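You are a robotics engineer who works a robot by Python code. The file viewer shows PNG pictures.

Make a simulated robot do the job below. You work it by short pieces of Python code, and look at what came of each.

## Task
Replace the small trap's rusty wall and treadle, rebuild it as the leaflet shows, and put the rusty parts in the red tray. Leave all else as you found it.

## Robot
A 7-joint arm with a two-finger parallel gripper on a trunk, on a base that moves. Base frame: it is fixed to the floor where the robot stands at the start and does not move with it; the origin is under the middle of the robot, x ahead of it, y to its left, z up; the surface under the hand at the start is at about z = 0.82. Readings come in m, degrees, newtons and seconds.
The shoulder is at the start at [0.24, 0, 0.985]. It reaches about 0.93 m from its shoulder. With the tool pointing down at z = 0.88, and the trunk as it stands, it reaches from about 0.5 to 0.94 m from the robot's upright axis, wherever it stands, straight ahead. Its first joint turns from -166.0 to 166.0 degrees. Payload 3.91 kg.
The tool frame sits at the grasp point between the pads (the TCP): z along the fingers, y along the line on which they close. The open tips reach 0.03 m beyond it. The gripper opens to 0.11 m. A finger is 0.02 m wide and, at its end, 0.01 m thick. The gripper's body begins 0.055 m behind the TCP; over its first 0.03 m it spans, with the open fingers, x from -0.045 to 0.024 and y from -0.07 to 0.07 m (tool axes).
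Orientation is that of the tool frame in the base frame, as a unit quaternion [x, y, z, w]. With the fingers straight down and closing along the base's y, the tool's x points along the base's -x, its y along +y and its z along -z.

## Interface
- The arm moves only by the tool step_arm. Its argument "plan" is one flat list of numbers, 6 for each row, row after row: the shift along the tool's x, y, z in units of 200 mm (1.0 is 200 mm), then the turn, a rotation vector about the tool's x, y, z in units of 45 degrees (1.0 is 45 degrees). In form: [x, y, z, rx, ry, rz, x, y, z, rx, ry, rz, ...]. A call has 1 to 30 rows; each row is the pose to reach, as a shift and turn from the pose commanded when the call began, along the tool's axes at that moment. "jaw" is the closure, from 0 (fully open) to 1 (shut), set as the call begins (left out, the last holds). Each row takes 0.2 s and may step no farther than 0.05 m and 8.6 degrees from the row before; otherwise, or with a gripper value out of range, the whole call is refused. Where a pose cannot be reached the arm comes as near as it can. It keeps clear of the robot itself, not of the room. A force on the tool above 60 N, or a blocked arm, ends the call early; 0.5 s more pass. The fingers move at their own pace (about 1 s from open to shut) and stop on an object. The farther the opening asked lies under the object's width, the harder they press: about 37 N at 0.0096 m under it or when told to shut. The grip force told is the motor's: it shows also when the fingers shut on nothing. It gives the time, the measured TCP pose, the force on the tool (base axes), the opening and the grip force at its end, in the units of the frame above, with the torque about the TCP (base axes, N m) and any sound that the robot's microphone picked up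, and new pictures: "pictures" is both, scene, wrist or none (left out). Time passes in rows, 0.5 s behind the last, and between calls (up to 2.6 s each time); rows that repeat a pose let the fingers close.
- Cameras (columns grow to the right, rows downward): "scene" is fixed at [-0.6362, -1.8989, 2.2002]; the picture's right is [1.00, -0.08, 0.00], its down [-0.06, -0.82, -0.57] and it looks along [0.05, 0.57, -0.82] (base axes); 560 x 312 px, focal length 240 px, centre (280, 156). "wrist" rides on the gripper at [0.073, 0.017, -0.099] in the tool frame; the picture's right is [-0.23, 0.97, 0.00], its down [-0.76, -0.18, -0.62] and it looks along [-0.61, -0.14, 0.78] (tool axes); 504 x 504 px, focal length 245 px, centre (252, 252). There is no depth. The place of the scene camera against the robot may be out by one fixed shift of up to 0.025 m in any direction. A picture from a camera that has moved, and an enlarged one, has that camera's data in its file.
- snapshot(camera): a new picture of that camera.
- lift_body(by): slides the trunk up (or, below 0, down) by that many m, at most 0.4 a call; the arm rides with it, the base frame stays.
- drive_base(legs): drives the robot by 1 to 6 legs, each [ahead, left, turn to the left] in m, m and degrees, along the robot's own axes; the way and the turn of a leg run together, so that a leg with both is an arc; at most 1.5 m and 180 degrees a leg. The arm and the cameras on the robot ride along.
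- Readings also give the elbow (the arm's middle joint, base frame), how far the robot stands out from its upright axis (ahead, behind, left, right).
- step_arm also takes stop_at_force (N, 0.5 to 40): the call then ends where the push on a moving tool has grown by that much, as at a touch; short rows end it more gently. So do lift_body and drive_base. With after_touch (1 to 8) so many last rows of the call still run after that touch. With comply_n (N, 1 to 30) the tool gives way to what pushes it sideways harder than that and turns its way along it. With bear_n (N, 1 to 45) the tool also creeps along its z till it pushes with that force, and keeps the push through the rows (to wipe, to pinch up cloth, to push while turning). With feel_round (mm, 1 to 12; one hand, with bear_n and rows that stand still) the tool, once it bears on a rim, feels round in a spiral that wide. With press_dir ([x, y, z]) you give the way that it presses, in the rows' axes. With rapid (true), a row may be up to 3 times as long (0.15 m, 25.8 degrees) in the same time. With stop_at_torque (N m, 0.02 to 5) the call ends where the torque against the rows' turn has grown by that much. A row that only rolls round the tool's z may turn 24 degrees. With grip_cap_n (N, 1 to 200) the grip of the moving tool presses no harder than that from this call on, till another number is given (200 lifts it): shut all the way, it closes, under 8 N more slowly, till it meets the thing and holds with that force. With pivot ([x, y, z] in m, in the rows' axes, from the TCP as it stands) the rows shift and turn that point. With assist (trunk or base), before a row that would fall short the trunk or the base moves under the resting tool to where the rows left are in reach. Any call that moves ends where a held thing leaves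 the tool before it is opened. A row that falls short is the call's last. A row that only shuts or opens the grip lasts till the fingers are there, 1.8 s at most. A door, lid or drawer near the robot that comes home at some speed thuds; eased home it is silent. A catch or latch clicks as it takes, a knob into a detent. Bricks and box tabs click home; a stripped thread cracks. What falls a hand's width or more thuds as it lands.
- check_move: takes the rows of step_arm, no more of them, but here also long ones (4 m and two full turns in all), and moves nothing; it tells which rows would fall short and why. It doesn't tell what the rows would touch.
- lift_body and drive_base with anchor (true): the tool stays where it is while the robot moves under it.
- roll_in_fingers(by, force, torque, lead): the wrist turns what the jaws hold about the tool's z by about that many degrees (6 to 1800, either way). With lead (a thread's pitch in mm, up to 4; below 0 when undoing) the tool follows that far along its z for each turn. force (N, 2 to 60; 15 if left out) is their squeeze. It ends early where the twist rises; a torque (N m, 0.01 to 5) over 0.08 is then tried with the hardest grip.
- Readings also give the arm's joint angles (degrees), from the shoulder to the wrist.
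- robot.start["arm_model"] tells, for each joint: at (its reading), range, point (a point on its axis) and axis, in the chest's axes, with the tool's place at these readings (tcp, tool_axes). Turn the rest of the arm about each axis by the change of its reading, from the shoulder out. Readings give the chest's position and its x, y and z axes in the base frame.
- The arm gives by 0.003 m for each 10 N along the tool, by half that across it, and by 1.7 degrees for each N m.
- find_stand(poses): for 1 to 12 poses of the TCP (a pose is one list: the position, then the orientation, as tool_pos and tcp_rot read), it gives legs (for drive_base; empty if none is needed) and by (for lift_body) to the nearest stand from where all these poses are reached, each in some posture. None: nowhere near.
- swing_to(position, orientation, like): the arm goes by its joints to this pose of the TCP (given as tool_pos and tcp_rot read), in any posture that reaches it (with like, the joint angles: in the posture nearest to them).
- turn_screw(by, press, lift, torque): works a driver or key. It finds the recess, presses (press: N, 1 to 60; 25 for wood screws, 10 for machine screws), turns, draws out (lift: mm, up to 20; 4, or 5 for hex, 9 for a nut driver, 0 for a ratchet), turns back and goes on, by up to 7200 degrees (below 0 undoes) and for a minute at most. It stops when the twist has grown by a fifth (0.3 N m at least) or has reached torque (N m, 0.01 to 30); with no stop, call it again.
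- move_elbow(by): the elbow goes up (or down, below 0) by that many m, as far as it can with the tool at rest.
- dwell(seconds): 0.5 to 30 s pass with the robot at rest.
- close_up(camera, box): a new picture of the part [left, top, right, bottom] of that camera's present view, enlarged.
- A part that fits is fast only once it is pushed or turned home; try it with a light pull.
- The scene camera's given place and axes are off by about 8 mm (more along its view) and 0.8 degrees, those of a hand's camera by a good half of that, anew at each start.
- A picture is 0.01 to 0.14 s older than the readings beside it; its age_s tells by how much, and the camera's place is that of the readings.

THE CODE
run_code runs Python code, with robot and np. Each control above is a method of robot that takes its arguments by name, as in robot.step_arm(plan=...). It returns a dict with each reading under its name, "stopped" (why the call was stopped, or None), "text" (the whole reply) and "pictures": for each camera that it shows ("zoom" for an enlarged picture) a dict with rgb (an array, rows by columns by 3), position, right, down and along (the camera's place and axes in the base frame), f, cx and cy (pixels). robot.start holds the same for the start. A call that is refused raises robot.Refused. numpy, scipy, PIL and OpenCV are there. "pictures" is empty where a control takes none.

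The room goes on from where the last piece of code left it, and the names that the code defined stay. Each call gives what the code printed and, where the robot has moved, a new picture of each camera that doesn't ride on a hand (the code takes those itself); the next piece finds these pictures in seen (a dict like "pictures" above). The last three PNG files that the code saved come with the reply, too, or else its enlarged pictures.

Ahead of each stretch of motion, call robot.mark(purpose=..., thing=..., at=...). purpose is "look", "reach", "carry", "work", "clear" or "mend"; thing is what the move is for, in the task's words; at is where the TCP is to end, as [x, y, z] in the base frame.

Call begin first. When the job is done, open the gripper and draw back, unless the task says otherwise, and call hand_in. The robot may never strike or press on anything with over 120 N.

Request:
begin()

```text
The code runs in /workdir/runs/start0.
t: 0.0
tool_pos: [0.5446, 0.1079, 1.0817]
tcp_rot: [0.0, 1.0, -0.002, -0.001]
ft_force: [0.1, 0.4, 0.5]
ft_torque: [0.01, 0.0, 0.02]
opening: 0.1102
finger_force: 0.1
joint angles: [44.5, 109.6, -50.9, 115.9, -52.5, 112.9, -93.8]
elbow: [0.4958, -0.2129, 1.1276]
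trunk travel left (down, up): [-0.5, 0.182]
robot x, y, heading: [-0.001, 0.0016, 0.1]
stands out: [0.594, 0.34, 0.34, 0.34]
chest position: [0.14, -0.0005, 0.985]
chest axes: [[1.0, 0.0, 0.0], [0.0, 1.0, 0.0], [0.0, 0.0, 1.0]]
at 0 s; pictures: scene
```

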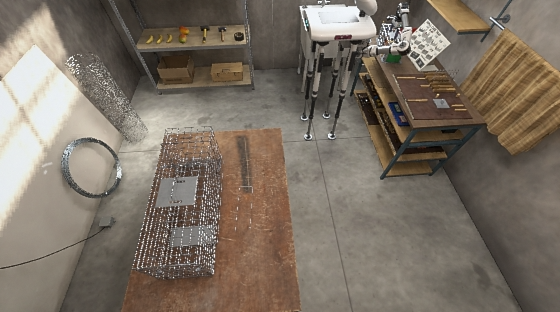

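```python
from PIL import Image
import json
def save(p,name,scale=1):
    im=Image.fromarray(p['rgb'])
    if scale!=1: im=im.resize((int(im.width*scale),int(im.height*scale)),Image.LANCZOS)
    im.save(name)
print({k:(v if k not in('pictures',) else list(v)) for k,v in robot.start.items()})
r=robot.close_up(camera='scene',box=[350,0,500,150])
print(r['text']); save(r['pictures']['zoom'],'a.png')
r=robot.snapshot(camera='wrist')
print(r['text']); save(r['pictures']['wrist'],'b.png',2)
print({k:v for k,v in r['pictures']['wrist'].items() if k!='rgb'})
```

```text
{'stopped': None, 'text': 't: 0.0\ntool_pos: [0.5446, 0.1079, 1.0817]\ntcp_rot: [0.0, 1.0, -0.002, -0.001]\nft_force: [0.1, 0.4, 0.5]\nft_torque: [0.01, 0.0, 0.02]\nopening: 0.1102\nfinger_force: 0.1\njoint angles: [44.5, 109.6, -50.9, 115.9, -52.5, 112.9, -93.8]\nelbow: [0.4958, -0.2129, 1.1276]\ntrunk travel left (down, up): [-0.5, 0.182]\nrobot x, y, heading: [-0.001, 0.0016, 0.1]\nstands out: [0.594, 0.34, 0.34, 0.34]\nchest position: [0.14, -0.0005, 0.985]\nchest axes: [[1.0, 0.0, 0.0], [0.0, 1.0, 0.0], [0.0, 0.0, 1.0]]', 't': 0.0, 'tool_pos': [0.5446, 0.1079, 1.0817], 'tcp_rot': [0.0, 1.0, -0.002, -0.001], 'ft_force': [0.1, 0.4, 0.5], 'ft_torque': [0.01, 0.0, 0.02], 'opening': 0.1102, 'finger_force': 0.1, 'joint angles': [44.5, 109.6, -50.9, 115.9, -52.5, 112.9, -93.8], 'elbow': [0.4958, -0.2129, 1.1276], 'trunk travel left (down, up)': [-0.5, 0.182], 'robot x, y, heading': [-0.001, 0.0016, 0.1], 'stands out': [0.594, 0.34, 0.34, 0.34], 'chest position': [0.14, -0.0005, 0.985], 'chest axes': [[1.0, 0.0, 0.0], [0.0, 1.0, 0.0], [0.0, 0.0, 1.0]], 'pictures': ['scene', 'wrist'], 'arm_model': {'at': [44.51, 109.57, -50.86, 115.86, -52.51, 112.88, -93.77], 'range': [[-164.0, 164.0], [-66.0, 124.0], [-147.0, 147.0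], [2.0, 147.0], [-164.0, 164.0], [-115.0, 115.0], [-172.0, 172.0]], 'point': [[0.1, 0.0, 0.1], [0.1, 0.0, 0.0], [0.1726, -0.0713, 0.0362], [0.3558, -0.213, 0.1415], [0.3901, -0.1173, 0.2062], [0.405, 0.1077, 0.3014], [0.405, 0.1077, 0.2314]], 'axis': [[0.0, 0.0, -1.0], [-0.701, -0.7131, 0.0], [0.672, -0.6605, 0.3349], [-0.6277, -0.268, 0.7309], [0.0606, 0.9192, 0.3891], [-0.9978, 0.0659, -0.0002], [0.0002, 0.0003, -1.0]], 'slides': [False, False, False, False, False, False, False], 'tcp': [0.405, 0.1077, 0.0964], 'tool_axes': [[-1.0, 0.0, -0.0002], [0.0, 1.0, 0.0003], [0.0002, 0.0003, -1.0]]}}
2.08 times; it has an f, cx and cy of its own
taken
{'position': array([0.4714, 0.1254, 1.1798]), 'right': array([0.2248, 0.9744, 0.0011]), 'down': array([ 0.7621, -0.1765,  0.623 ]), 'along': array([ 0.6072, -0.1391, -0.7823]), 'f': 245.2, 'cx': 252.0, 'cy': 252.0, 'age_s': 0.018}
at 0 s; pictures: a.png, b.png
```

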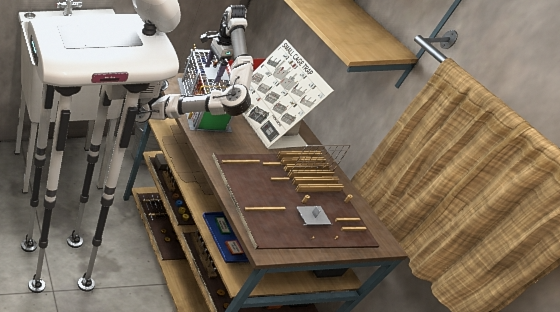

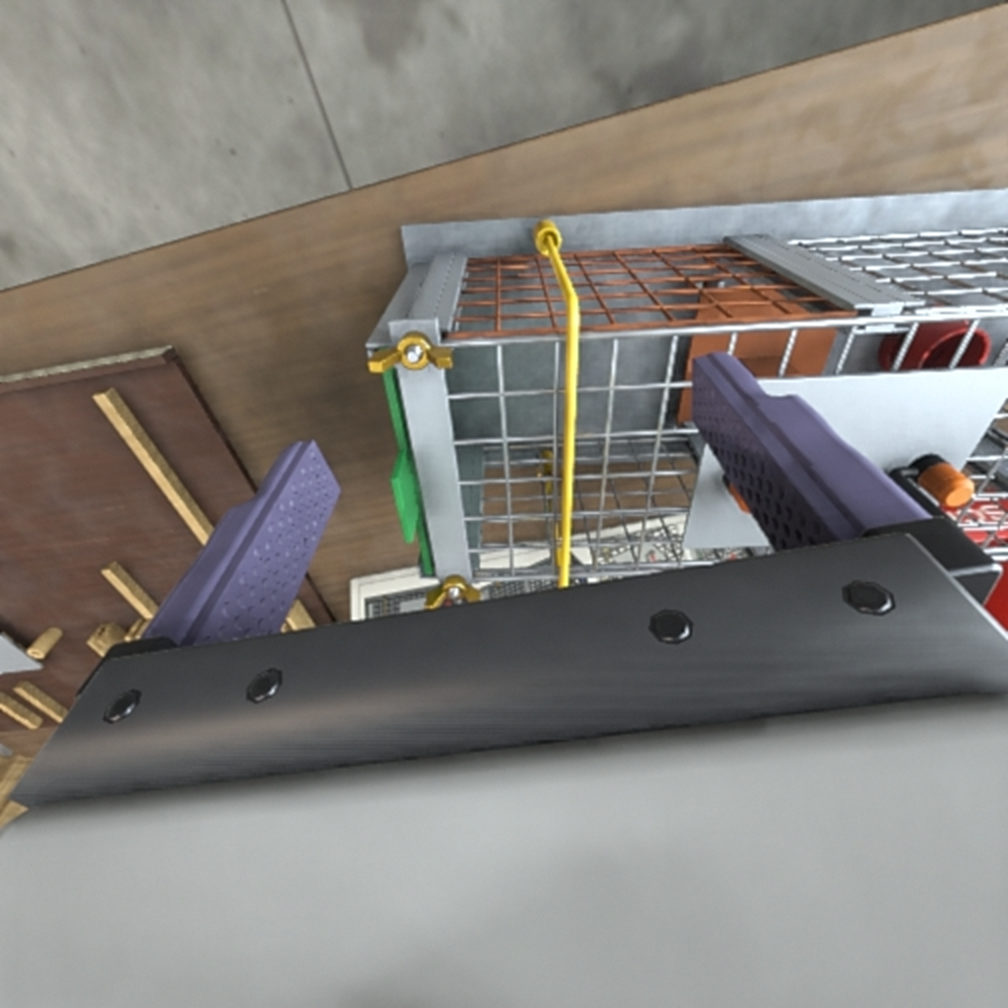

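```python
r=robot.close_up(camera='scene',box=[405,15,457,72])
print(r['text']); save(r['pictures']['zoom'],'a.png',3); print(r['pictures']['zoom']['rgb'].shape)
r=robot.close_up(camera='scene',box=[360,10,430,70])
print(r['text']); save(r['pictures']['zoom'],'b.png',3)
r=robot.close_up(camera='scene',box=[390,62,483,125])
print(r['text']); save(r['pictures']['zoom'],'c.png',2.5)
print({k:v for k,v in r['pictures']['zoom'].items() if k!='rgb'})
```

```text
5.47 times; it has an f, cx and cy of its own
(312, 560, 3)
5.20 times; it has an f, cx and cy of its own
4.95 times; it has an f, cx and cy of its own
{'position': array([-0.6362, -1.8989,  2.2002]), 'right': array([ 0.9969, -0.0788,  0.    ]), 'down': array([-0.0646, -0.8168, -0.5733]), 'along': array([ 0.0452,  0.5715, -0.8194]), 'f': 1189.9, 'cx': -495.0, 'cy': 465.5, 'age_s': 0.065}
at 0 s; pictures: a.png, b.png, c.png
```

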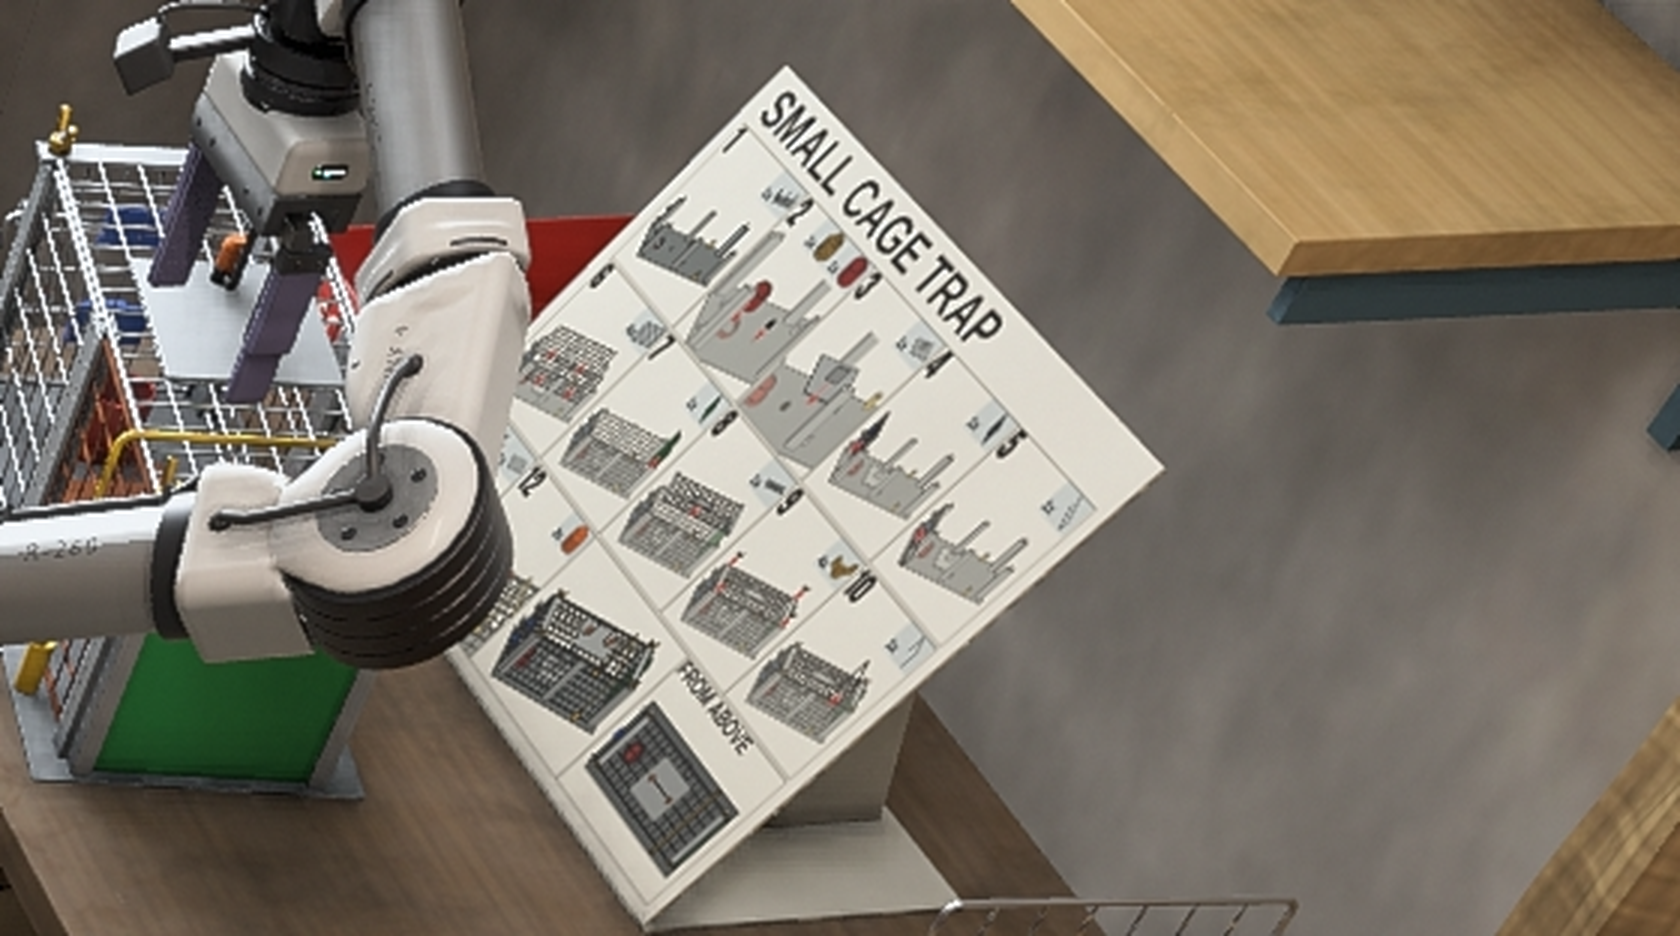

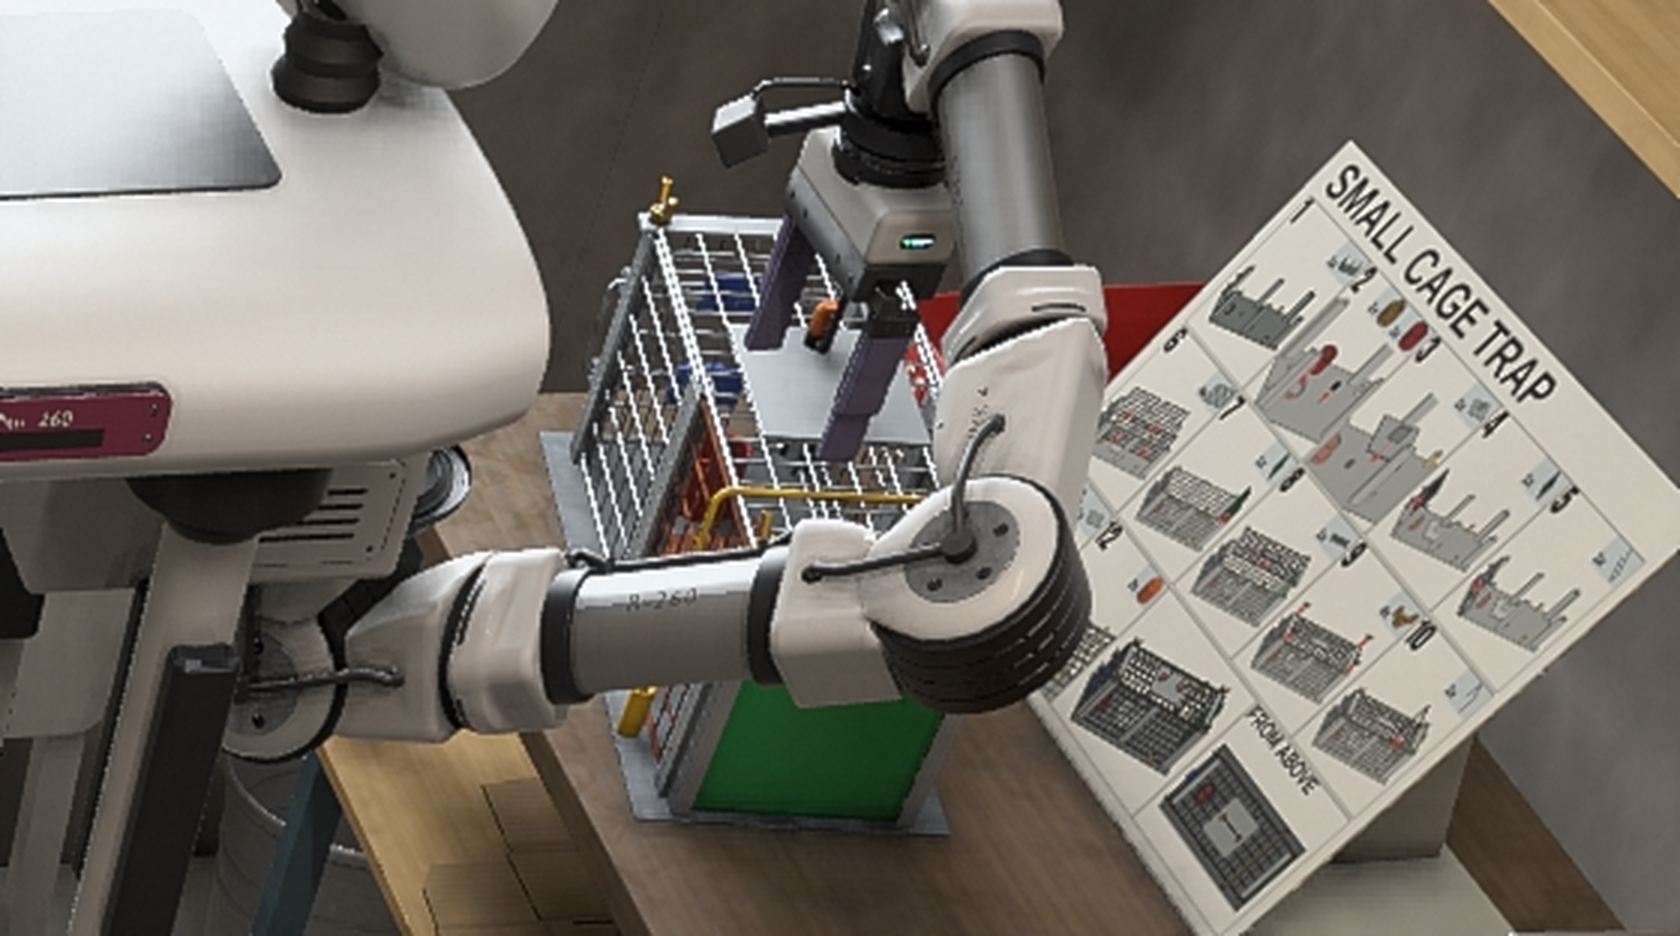

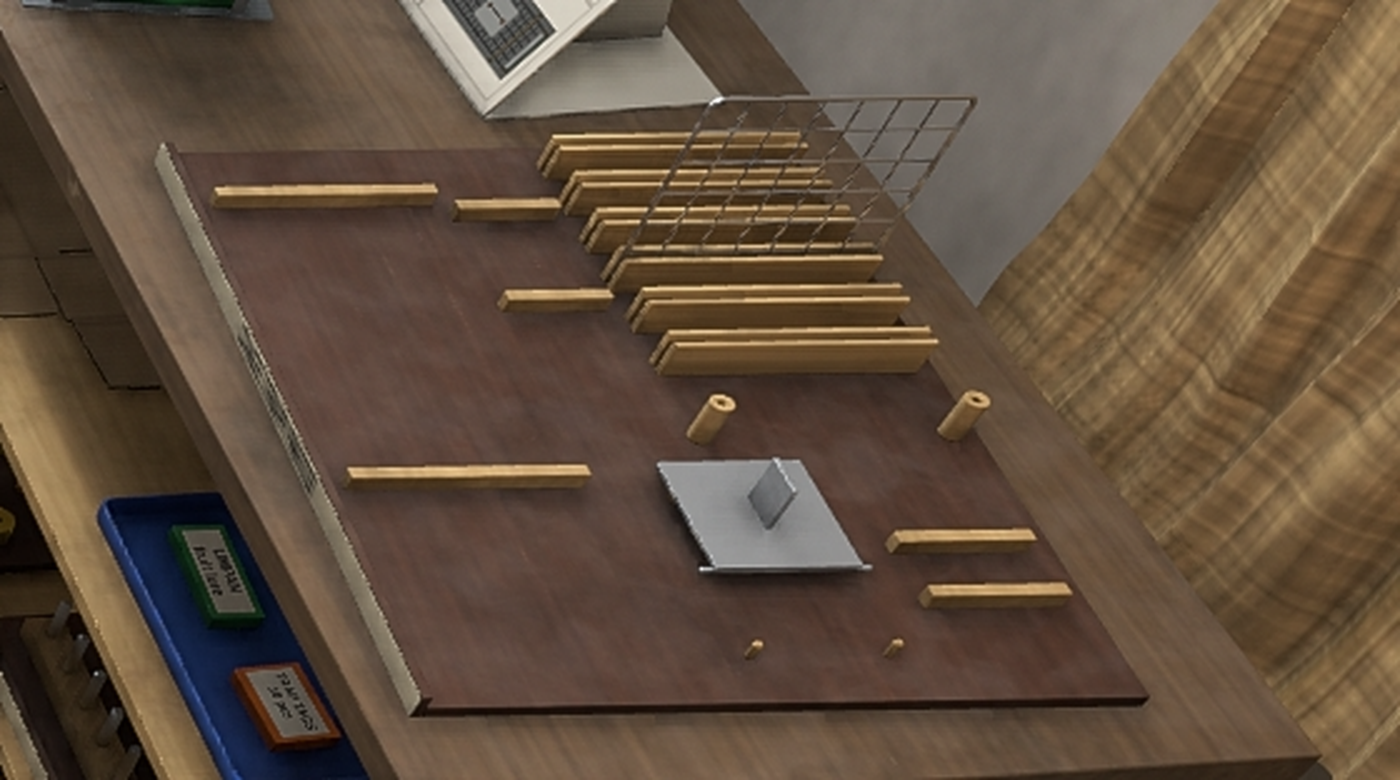

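```python
W0=robot.snapshot(camera='wrist')['pictures']['wrist']
def zoom(cam,box,name,scale=2):
    r=robot.close_up(camera=cam,box=[int(b) for b in box]); p=r['pictures']['zoom']; save(p,name,scale); return p
z1=zoom('wrist',[165,95,335,265],'a.png')
z2=zoom('wrist',[334,90,504,260],'b.png')
z3=zoom('wrist',[165,200,335,330],'c.png')
```

```text
at 0 s; pictures: a.png, b.png, c.png
```

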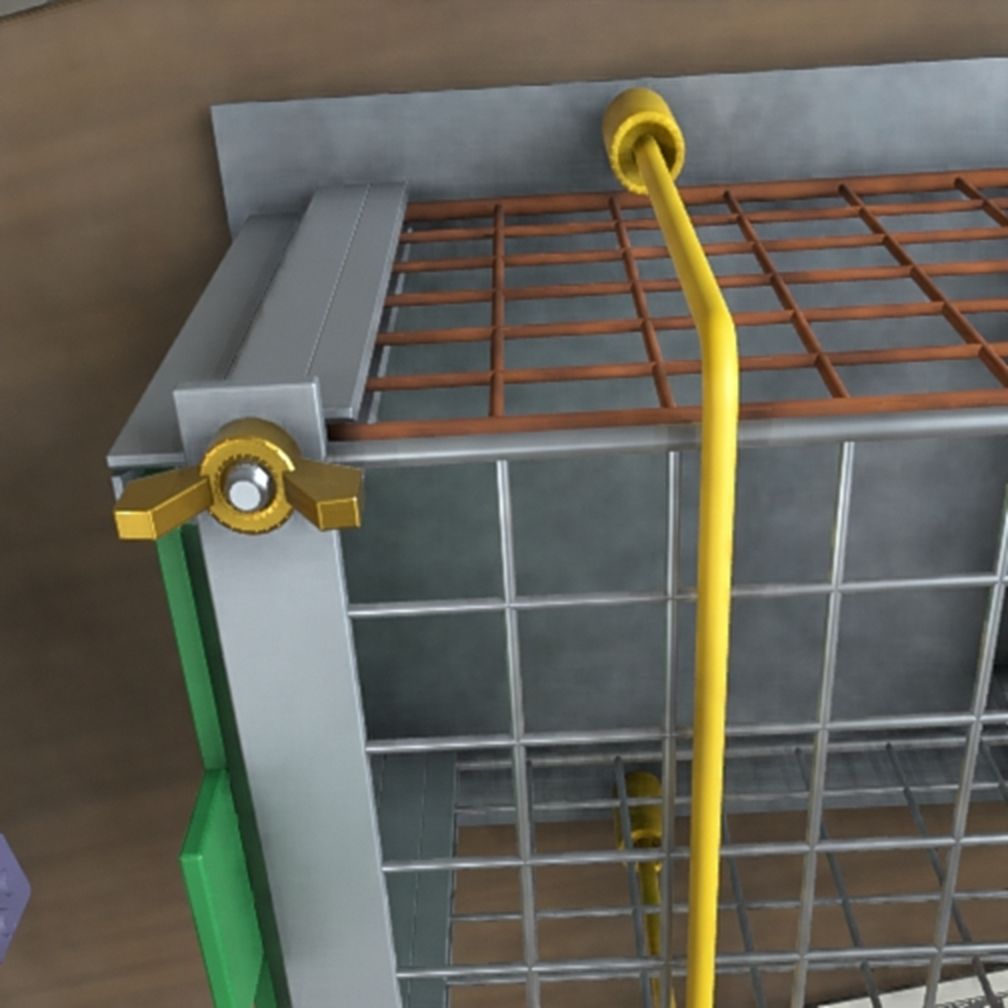

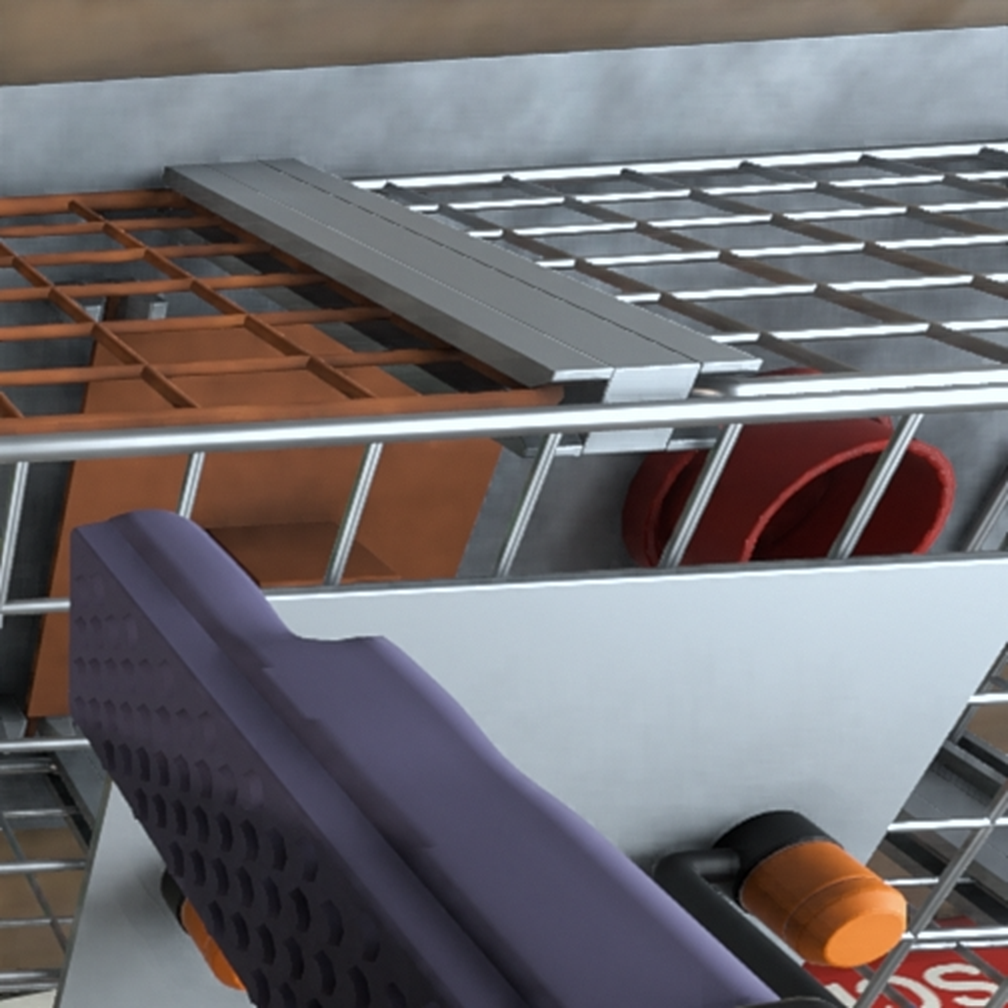

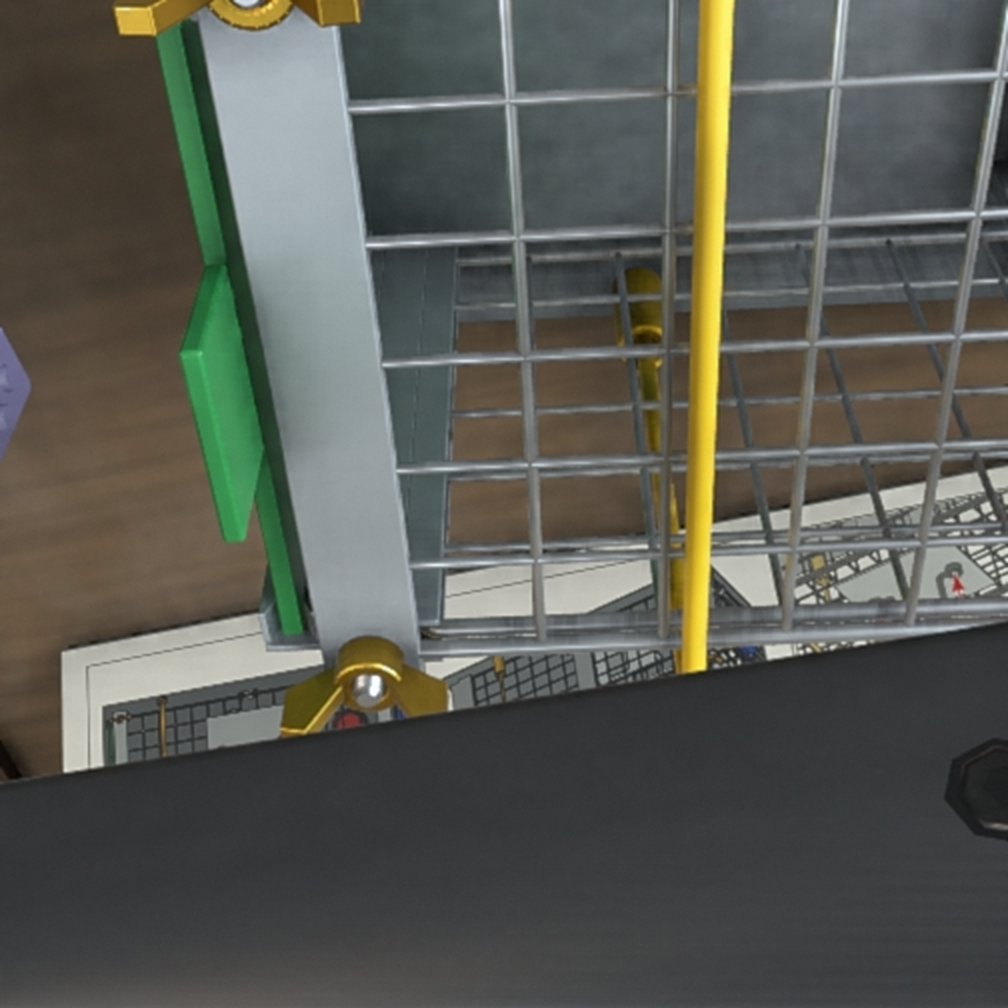

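```python
from scipy.spatial.transform import Rotation as Rot
np.set_printoptions(precision=4,suppress=True,linewidth=160)
def ray(p,u,v,s=1):
    # u,v in pixels of the saved picture (scale s)
    u=u/s; v=v/s
    d=np.array(p['along'])+np.array(p['right'])*(u-p['cx'])/p['f']+np.array(p['down'])*(v-p['cy'])/p['f']
    return np.array(p['position']),d/np.linalg.norm(d)
def onz(p,u,v,z,s=1):
    o,d=ray(p,u,v,s); return o+d*(z-o[2])/d[2]
def onplane(p,u,v,P,n,s=1):
    o,d=ray(p,u,v,s); n=np.array(n); return o+d*((np.array(P)-o)@n)/(d@n)
def proj(p,X,s=1):
    X=np.array(X)-np.array(p['position']); z=X@np.array(p['along'])
    return np.stack([(X@np.array(p['right'])/z*p['f']+p['cx'])*s,(X@np.array(p['down'])/z*p['f']+p['cy'])*s],-1)
def tri(*rays):
    A=np.zeros((3,3));b=np.zeros(3)
    for o,d in rays:
        M=np.eye(3)-np.outer(d,d);A+=M;b+=M@o
    X=np.linalg.solve(A,b)
    return X,np.array([np.linalg.norm(np.cross(X-o,d)) for o,d in rays])
sa=robot.close_up(camera='scene',box=[405,15,457,72])['pictures']['zoom']
sb=robot.close_up(camera='scene',box=[360,10,430,70])['pictures']['zoom']
sc=robot.close_up(camera='scene',box=[390,62,483,125])['pictures']['zoom']
print('leaflet br',onz(sa,645,930,.82,3), onz(z3,62,652,.82,2))
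for z in (1.0,1.05,1.1): print('leaf tr',onz(sa,1163,467,z,3),'tl',onz(sa,787,66,z,3))
print('base plate',onz(sb,635,820,.822,3),onz(sb,948,833,.822,3),onz(sb,541,433,.822,3),onz(z1,212,106,.822,2))
print(tri(ray(sb,635,820,3),ray(z1,212,106,2)))
for n,uv in dict(b1=(165,148),b2=(420,712),b3=(1147,700),tre1=(660,463),tre2=(800,461),tre3=(866,567),tre4=(712,570),peg1=(753,655),peg2=(890,654),tube1=(700,437),tube2=(950,434),r1=(215,205),r1b=(435,203),r2=(350,485),r2b=(588,485),r3=(455,220),r3b=(558,218),r4=(502,308),r4b=(610,308),r5=(890,550),r5b=(1033,548),r6=(925,603),r6b=(1068,603),s6=(660,372),s6b=(922,372),s1=(545,175)).items():
    print(n,onz(sc,*uv,.83,2.5))
print('table edge',onz(W0,0,290,.82,2),onz(W0,1005,2,.82,2))
save(sc,'c.png',1)
```

```text
leaflet br [ 0.8044 -0.0841  0.82  ] [ 0.8148 -0.1214  0.82  ]
leaf tr [1.0713 0.0583 1.    ] tl [1.0578 0.5104 1.    ]
leaf tr [ 1.0001 -0.0233  1.05  ] tl [0.9872 0.4101 1.05  ]
leaf tr [ 0.929  -0.1048  1.1   ] tl [0.9166 0.3097 1.1   ]
base plate [0.5028 0.0784 0.822 ] [0.6902 0.0501 0.822 ] [0.5813 0.5177 0.822 ] [0.5116 0.049  0.822 ]
(array([0.501 , 0.0563, 0.8366]), array([0.0097, 0.0097]))
b1 [ 0.5442 -0.1121  0.83  ]
b2 [ 0.506  -0.6797  0.83  ]
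b3 [ 0.9674 -0.7058  0.83  ]
tre1 [ 0.7579 -0.47    0.83  ]
tre2 [ 0.8528 -0.4756  0.83  ]
tre3 [ 0.8482 -0.5769  0.83  ]
tre4 [ 0.7465 -0.5716  0.83  ]
peg1 [ 0.7377 -0.6482  0.83  ]
peg2 [ 0.8253 -0.6542  0.83  ]
tube1 [ 0.7964 -0.4472  0.83  ]
tube2 [ 0.9669 -0.4577  0.83  ]
r1 [ 0.5573 -0.1797  0.83  ]
r1b [ 0.7174 -0.1901  0.83  ]
r2 [ 0.5417 -0.4745  0.83  ]
r2b [ 0.7004 -0.4871  0.83  ]
r3 [ 0.724 -0.21   0.83 ]
r3b [ 0.7992 -0.2137  0.83  ]
r4 [ 0.7178 -0.307   0.83  ]
r4b [ 0.7935 -0.313   0.83  ]
r5 [ 0.8715 -0.5628  0.83  ]
r5b [ 0.9662 -0.5684  0.83  ]
r6 [ 0.8703 -0.6118  0.83  ]
r6b [ 0.9626 -0.6191  0.83  ]
s6 [ 0.7987 -0.3811  0.83  ]
s6b [ 0.9791 -0.3954  0.83  ]
s1 [ 0.8107 -0.165   0.83  ]
table edge [ 0.4863 -0.2372  0.82  ] [0.4858 0.3884 0.82  ]
at 0 s; pictures: c.png
```

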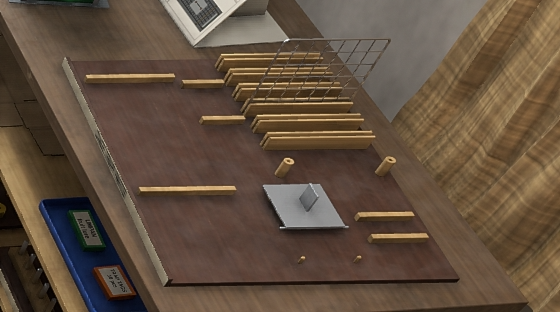

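```python
import time, cv2
R0=Rot.from_quat([0,1,0,0])
def ori(yaw=0,tilt=0,roll=0):
    # tilt>0: fingers point toward the heading 'yaw'; 
    return Rot.from_euler('z',yaw,degrees=True)*Rot.from_euler('y',-tilt,degrees=True)*Rot.from_euler('x',roll,degrees=True)*R0
class S: pass
S.p=np.array([0.5446,0.1079,1.0817]); S.R=Rot.from_quat([0.0,1.0,-0.002,-0.001]); S.last=robot.start
S.R=ori()
# rectify leaflet
src=np.float32([[787,66],[1163,467],[645,930]])
Pbr=onz(sa,645,930,.822,3)
best=None
for z in np.arange(0.95,1.2,0.002):
    tr=onz(sa,1163,467,z,3); tl=onz(sa,787,66,z,3)
    e=abs((tr-Pbr)@(tl-tr))/np.linalg.norm(tr-Pbr)/np.linalg.norm(tl-tr)
    if best is None or e<best[0]: best=(e,z,tr,tl)
print(best,Pbr)
_,_,tr,tl=best
def rect(p,O,U,V,w,h):
    a,b=np.meshgrid(np.linspace(0,1,w),np.linspace(0,1,h))
    X=O+a[...,None]*U+b[...,None]*V
    uv=proj(p,X).astype(np.float32)-0.5
    return cv2.remap(p['rgb'],uv[...,0],uv[...,1],cv2.INTER_CUBIC)
Image.fromarray(rect(sa,tl,tr-tl,Pbr-tr,1400,1000)).save('a.png')
print(np.linalg.norm(tr-tl),np.linalg.norm(tr-Pbr))
```

```text
(np.float64(0.0013859267948296394), np.float64(1.086), array([ 0.9489, -0.082 ,  1.086 ]), array([0.9364, 0.3378, 1.086 ])) [ 0.8023 -0.0868  0.822 ]
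0.41993605132809597 0.30201277583807057
at 0 s; pictures: a.png
```

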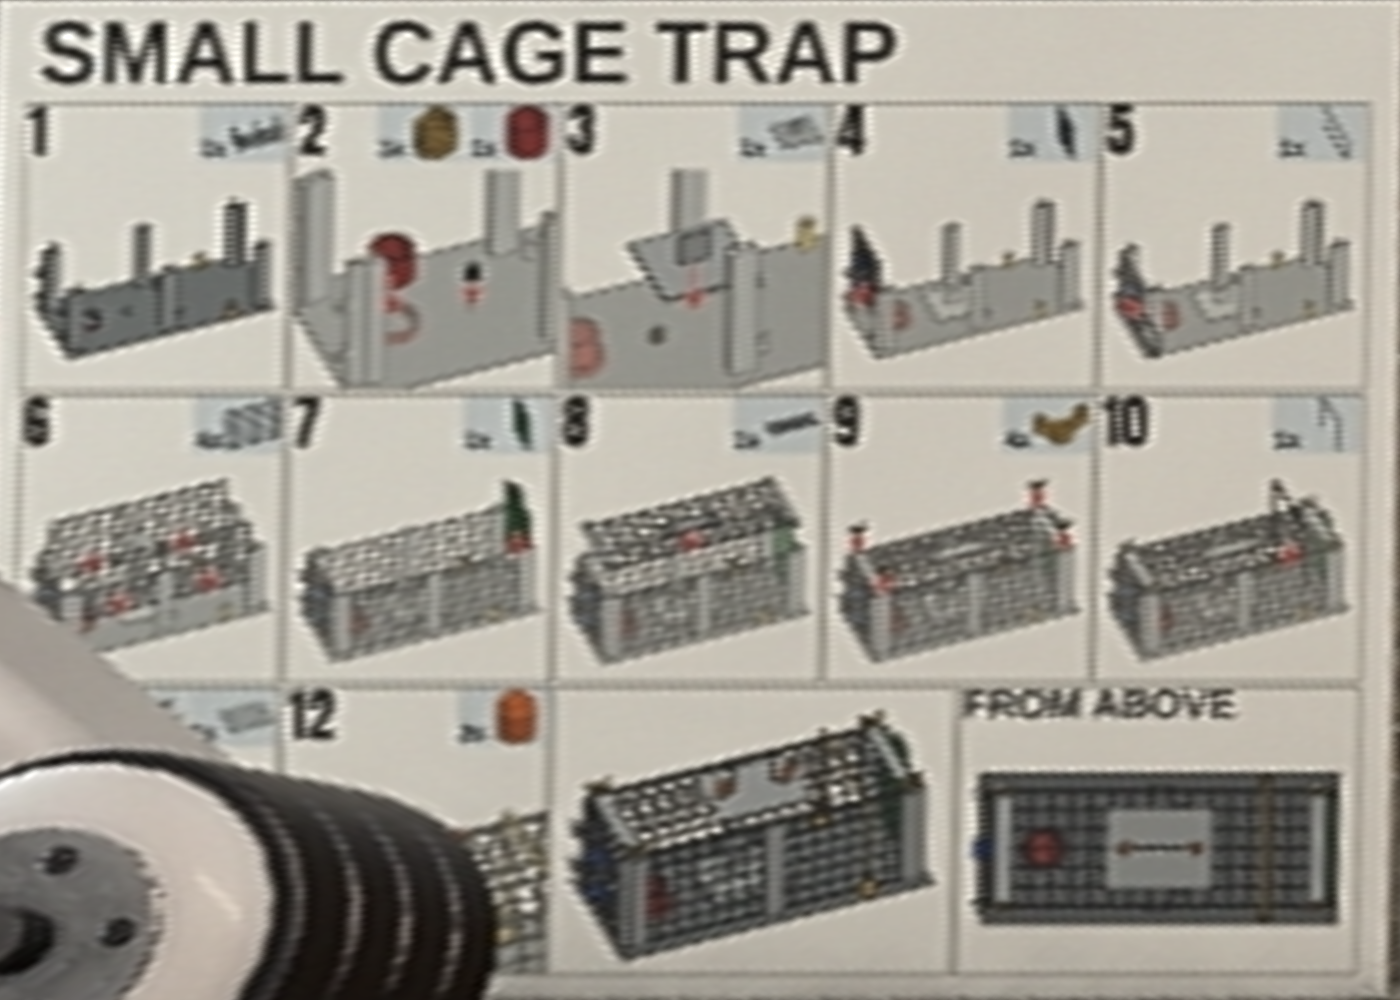

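```python
S0=robot.snapshot(camera='scene')['pictures']['scene']
save(S0,'a.png',3)
p=zoom('scene',[410,0,560,110],'b.png',2.5)
AM=robot.start['arm_model']
def fk(q,chest=None):
    if chest is None: chest=np.array(S.last['chest position'])
    T=np.eye(4); pts=[]
    for i in range(7):
        a=np.array(AM['axis'][i]);a=a/np.linalg.norm(a);P=np.array(AM['point'][i])
        pts.append(T[:3,:3]@P+T[:3,3]+chest)
        Rm=Rot.from_rotvec(a*np.radians(q[i]-AM['at'][i])).as_matrix()
        M=np.eye(4);M[:3,:3]=Rm;M[:3,3]=P-Rm@P
        T=T@M
    return T[:3,:3]@np.array(AM['tcp'])+T[:3,3]+chest, T[:3,:3]@np.array(AM['tool_axes']).T, np.array(pts)
print(fk(AM['at']))
for z in (1.3,1.4,1.5,1.6): print(z,onz(sa,1297,243,z,3),onz(sa,1015,0,z,3))
```

```text
(array([0.545 , 0.1072, 1.0814]), array([[-1.    ,  0.    ,  0.0002],
       [ 0.    ,  1.    ,  0.0003],
       [-0.0002,  0.0003, -1.    ]]), array([[ 0.24  , -0.0005,  1.085 ],
       [ 0.24  , -0.0005,  0.985 ],
       [ 0.3126, -0.0718,  1.0212],
       [ 0.4958, -0.2135,  1.1265],
       [ 0.5301, -0.1178,  1.1912],
       [ 0.545 ,  0.1072,  1.2864],
       [ 0.545 ,  0.1072,  1.2164]]))
1.3 [ 0.7901 -0.2628  1.3   ] [ 0.769  -0.0389  1.3   ]
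1.4 [ 0.6316 -0.4446  1.4   ] [ 0.6129 -0.2456  1.4   ]
1.5 [ 0.4732 -0.6263  1.5   ] [ 0.4568 -0.4522  1.5   ]
1.6 [ 0.3148 -0.8081  1.6   ] [ 0.3007 -0.6588  1.6   ]
at 0 s; pictures: a.png, b.png
```

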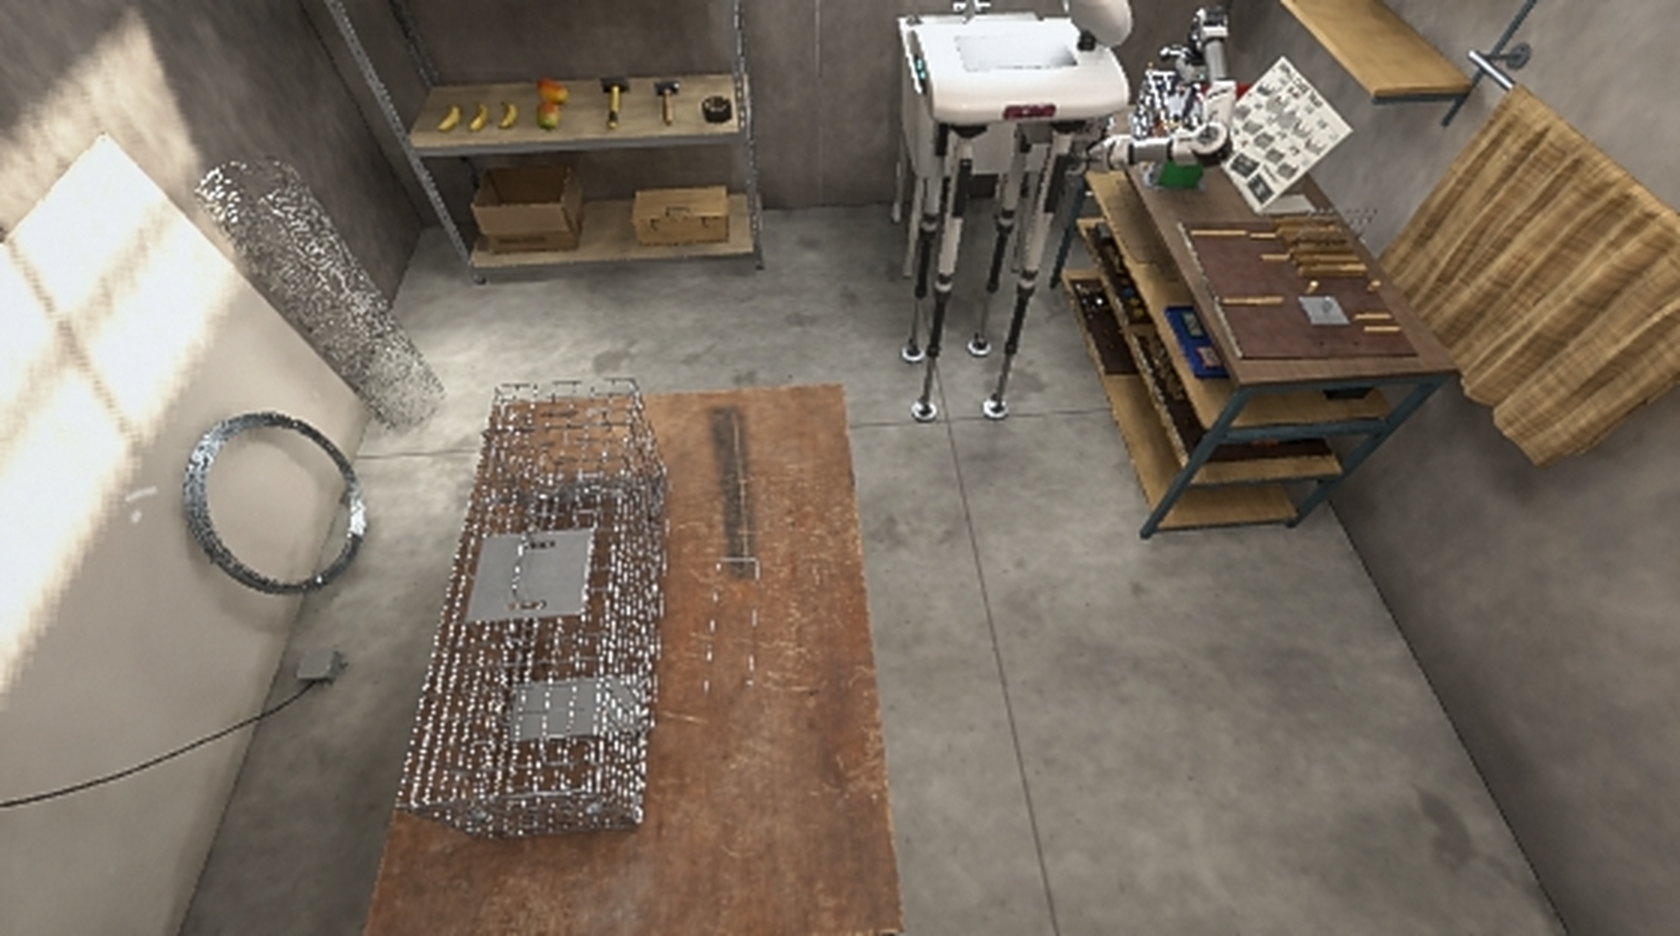

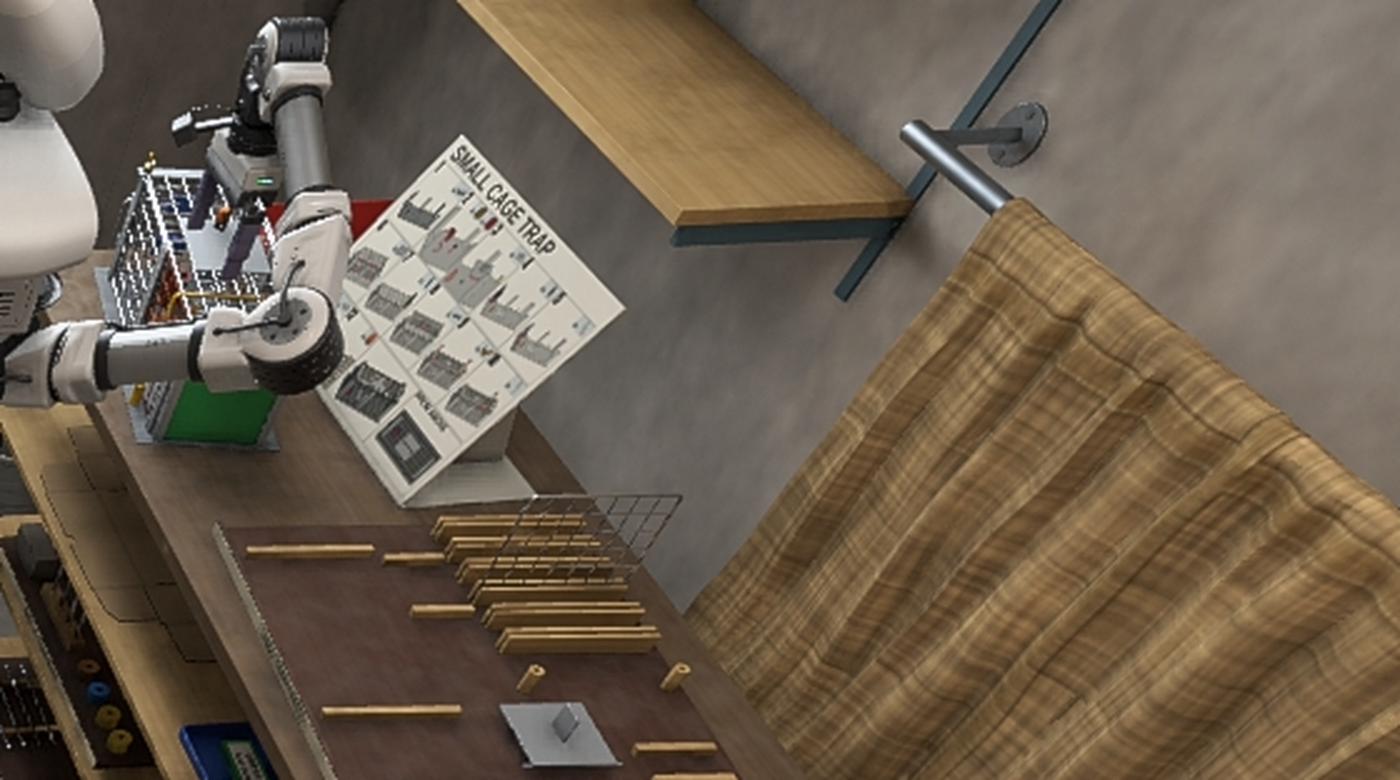

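```python
a=onz(S0,1335,515,0,3);b=onz(S0,1567,930,0,3);print('wall',a,b)
for xw in (a[0],):
    c=onplane(p,912,203,[xw,0,0],[1,0,0],2.5); print('shelf wall corner',c, 'front',onz(p,680,210,c[2],2.5),onz(p,460,0,c[2],2.5))
    print('curtain',onplane(p,1020,135,[xw,0,0],[1,0,0],2.5))
print('bench legs',onz(S0,1147,537,0,3),onz(S0,1293,527,0,3),onz(S0,1055,288,0,3))
print('bench top',onz(S0,1243,380,.82,3),onz(S0,1458,372,.82,3))
print('feet',[onz(S0,*uv,0,3) for uv in [(912,355),(977,350),(924,412),(994,410)]])
print('sink',onz(S0,897,222,0,3),onz(S0,908,276,0,3), 'back wall',onz(S0,820,205,0,3))
```

```text
wall [ 1.2269 -0.707   0.    ] [ 1.2346 -1.9572  0.    ]
shelf wall corner [ 1.2269 -0.0756  1.1953] front [ 0.9545 -0.0696  1.1953] [0.9344 0.4686 1.1953]
curtain [ 1.2269 -0.1426  1.3017]
bench legs [ 0.5304 -0.7419  0.    ] [ 1.0561 -0.743   0.    ] [0.5307 0.5476 0.    ]
bench top [ 0.4879 -0.7439  0.82  ] [ 1.0511 -0.7608  0.82  ]
feet [array([-0.1691,  0.1871,  0.    ]), array([0.1074, 0.1941, 0.    ]), array([-0.1638, -0.1221,  0.    ]), array([ 0.1131, -0.1337,  0.    ])]
sink [-0.121   1.0781  0.    ] [-0.1199  0.6805  0.    ] back wall [-0.488   1.2438  0.    ]
at 0 s; pictures: none, as the robot has not moved
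```

```python
LOG=[]; PICS={}
def brief(r):
    R=Rot.from_quat(r['tcp_rot'])
    e=(R*S.R.inv()).as_rotvec(degrees=True)
    print('t',r['t'],'pos',r['tool_pos'],'dpos',np.round((np.array(r['tool_pos'])-S.p)*1000,1),'drot',np.round(e,2),'F',r['ft_force'],'T',r['ft_torque'],'open',r['opening'],'grip',r['finger_force'],'stopped',r['stopped'])
    known={'t','tool_pos','tcp_rot','ft_force','ft_torque','opening','finger_force','chest axes','chest position','stands out','robot x, y, heading','trunk travel left (down, up)','elbow'}
    for l in r['text'].split('\n'):
        if l.split(':')[0] not in known: print('   ',l)
def sync(r=None):
    r=r or S.last
    S.p=np.array(r['tool_pos']); S.R=Rot.from_quat(r['tcp_rot'])
def rows_of(poses):
    out=[]
    Ri=S.R.inv()
    for p,R in poses:
        out+=list(Ri.apply(np.array(p)-S.p)/0.2)+list((Ri*R).as_rotvec(degrees=True)/45)
    return [float(x) for x in out]
def mkpath(wps,v=0.04,w=7.5,blend=0.03,n=None,acc=0.012):
    # wps: list of (pos,Rot[,vmax of the leg]); dense path with rounded corners, eased in and out; v in m per row
    P=[S.p.copy()];Rs=[S.R];Vs=[]
    for wp in wps:
        P.append(np.array(wp[0],float));Rs.append(wp[1] if wp[1] is not None else Rs[-1]);Vs.append(wp[2] if len(wp)>2 else v)
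    k=0.04/w  # m per degree
    L=[max(np.linalg.norm(P[i+1]-P[i]),k*(Rs[i].inv()*Rs[i+1]).magnitude()*57.3,1e-6) for i in range(len(P)-1)]
    C=np.r_[0,np.cumsum(L)]
    def raw(s):
        i=min(max(np.searchsorted(C,s,side='right')-1,0),len(L)-1);f=(s-C[i])/L[i]
        return P[i]+(P[i+1]-P[i])*f, Rs[i]*Rot.from_rotvec((Rs[i].inv()*Rs[i+1]).as_rotvec()*f),i
    bl=blend if hasattr(blend,'__len__') else [blend]*(len(P)-2)
    def at(s):
        for j in range(1,len(P)-1):
            b=min(bl[j-1],L[j-1]/2,L[j]/2)
            if b>0 and abs(s-C[j])<b:
                t=(s-C[j]+b)/(2*b);a,Ra,_=raw(C[j]-b);c,Rc,_=raw(C[j]+b)
                return (1-t)**2*a+2*t*(1-t)*P[j]+t*t*c, Rs[j]*Rot.from_rotvec((1-t)**2*(Rs[j].inv()*Ra).as_rotvec()+t*t*(Rs[j].inv()*Rc).as_rotvec())
        return raw(s)[:2]
    ss=np.linspace(0,C[-1],600);ds=ss[1]
    vm=np.array([Vs[raw(s)[2]] for s in ss],float);vm[0]=vm[-1]=min(vm[0],vm[-1],0.003)
    for i in range(1,600): vm[i]=min(vm[i],np.sqrt(vm[i-1]**2+2*acc*ds))
    for i in range(598,-1,-1): vm[i]=min(vm[i],np.sqrt(vm[i+1]**2+2*acc*ds))
    tt=np.r_[0,np.cumsum(ds/(0.5*(vm[1:]+vm[:-1])))]
    N=n or max(1,int(np.ceil(tt[-1])))
    return [at(np.interp(tt[-1]*(i+1)/N,tt,ss)) for i in range(N)]
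def run(poses,jaw=None,quiet=False,**kw):
    r=None
    while poses:
        ch,poses=poses[:30],poses[30:]
        a=dict(plan=rows_of(ch),**kw)
        if jaw is not None: a['jaw']=float(jaw)
        r=robot.step_arm(**a); S.last=r
        S.p=np.array(ch[-1][0],float);S.R=ch[-1][1]
        LOG.append((r['t'],S.p.copy(),S.R,r['tool_pos'],r['tcp_rot'],r['ft_force']))
        if not quiet or r['stopped']: brief(r)
        if r['stopped']:
            sync(r);break
    return r
def go(wps,jaw=None,v=0.04,blend=0.03,n=None,hold=0,w=7.5,**kw):
    ps=mkpath(wps,v=v,blend=blend,n=n,w=w)
    return run(ps+[ps[-1]]*hold,jaw=jaw,**kw)
def chk(wps):
    r=robot.check_move(plan=rows_of([(w[0],w[1]) for w in wps])); print(r['text']); return r
def jaw_for(op): return float(np.clip(1-op/0.11,0,1))
def shot(name,file=None,scale=2):
    p=robot.snapshot(camera='wrist')['pictures']['wrist']; p['tool']=(np.array(S.last['tool_pos']),Rot.from_quat(S.last['tcp_rot'])); p['cmd']=(S.p.copy(),S.R)
    PICS[name]=p
    if file: save(p,file,scale)
    return p
def zw(name,box,file=None,scale=2):
    p=robot.close_up(camera='wrist',box=[int(round(b)) for b in box])['pictures']['zoom']; p['tool']=(np.array(S.last['tool_pos']),Rot.from_quat(S.last['tcp_rot'])); p['cmd']=(S.p.copy(),S.R)
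    PICS[name]=p
    if file: save(p,file,scale)
    return p
def zat(name,X,half=42,file=None,scale=2):
    p=robot.snapshot(camera='wrist')['pictures']['wrist']
    u,v=proj(p,X); u=np.clip(u,half,504-half); v=np.clip(v,half,504-half)
    return zw(name,[u-half,v-half,u+half,v+half],file,scale)
for nm,pp in dict(W0=W0,z1=z1,z2=z2,z3=z3).items():
    pp['tool']=(np.array(robot.start['tool_pos']),Rot.from_quat(robot.start['tcp_rot']));pp['cmd']=(S.p.copy(),S.R);PICS[nm]=pp
# store sharp tiles of the start view for later measuring
def tiles(name,box,step=84):
    out=[]
    for y in range(box[1],box[3],step):
        for x in range(box[0],box[2],step):
            x0=min(x,504-step);y0=min(y,504-step)
            out.append((x0,y0,robot.close_up(camera='wrist',box=[x0,y0,x0+step,y0+step])['pictures']['zoom']))
    base=shot(name+'_base')
    k=504//step
    X0=min(o[0] for o in out);Y0=min(o[1] for o in out);X1=max(o[0] for o in out)+step;Y1=max(o[1] for o in out)+step
    im=np.zeros(((Y1-Y0)*k,(X1-X0)*k,3),np.uint8)
    for x0,y0,p in out: im[(y0-Y0)*k:(y0-Y0)*k+504,(x0-X0)*k:(x0-X0)*k+504]=p['rgb']
    x0,y0,p=out[0]
    q=dict(p);q['rgb']=im;q['tool']=base['tool'];q['cmd']=base['cmd'];PICS[name]=q
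    return q
t0=time.time();T0=tiles('T0',[168,84,504,336]);print(time.time()-t0,{k:v for k,v in T0.items() if k!='rgb'})
robot.mark(purpose='look',thing='small trap',at=[0.545,0.108,1.25])
r=robot.lift_body(by=0.17);S.last=r;S.p=S.p+[0,0,0.17];brief(r)
shot('W1','a.png')
```

```text
11.05275583267212 {'position': array([0.4714, 0.1254, 1.1798]), 'right': array([0.2248, 0.9744, 0.0011]), 'down': array([ 0.7621, -0.1765,  0.623 ]), 'along': array([ 0.6072, -0.1391, -0.7823]), 'f': 1470.9, 'cx': 504.0, 'cy': 1008.0, 'age_s': 0.018, 'tool': (array([0.5446, 0.1079, 1.0817]), Rotation.from_matrix(array([[-1.   , -0.   , -0.002],
                            [ 0.   ,  1.   , -0.004],
                            [ 0.002, -0.004, -1.   ]]))), 'cmd': (array([0.5446, 0.1079, 1.0817]), Rotation.from_matrix(array([[-1.,  0.,  0.],
                            [ 0.,  1.,  0.],
                            [ 0.,  0., -1.]])))}
t 2.6 pos [0.545, 0.1076, 1.2494] dpos [ 0.4 -0.3 -2.3] drot [-0.23  0.11  0.  ] F [-0.2, 1.1, -0.3] T [0.05, 0.0, 0.02] open 0.1102 grip 0.0 stopped None
    joint angles: [44.5, 109.7, -50.9, 115.7, -52.4, 112.9, -93.9]
at 3 s; pictures: scene, a.png
```

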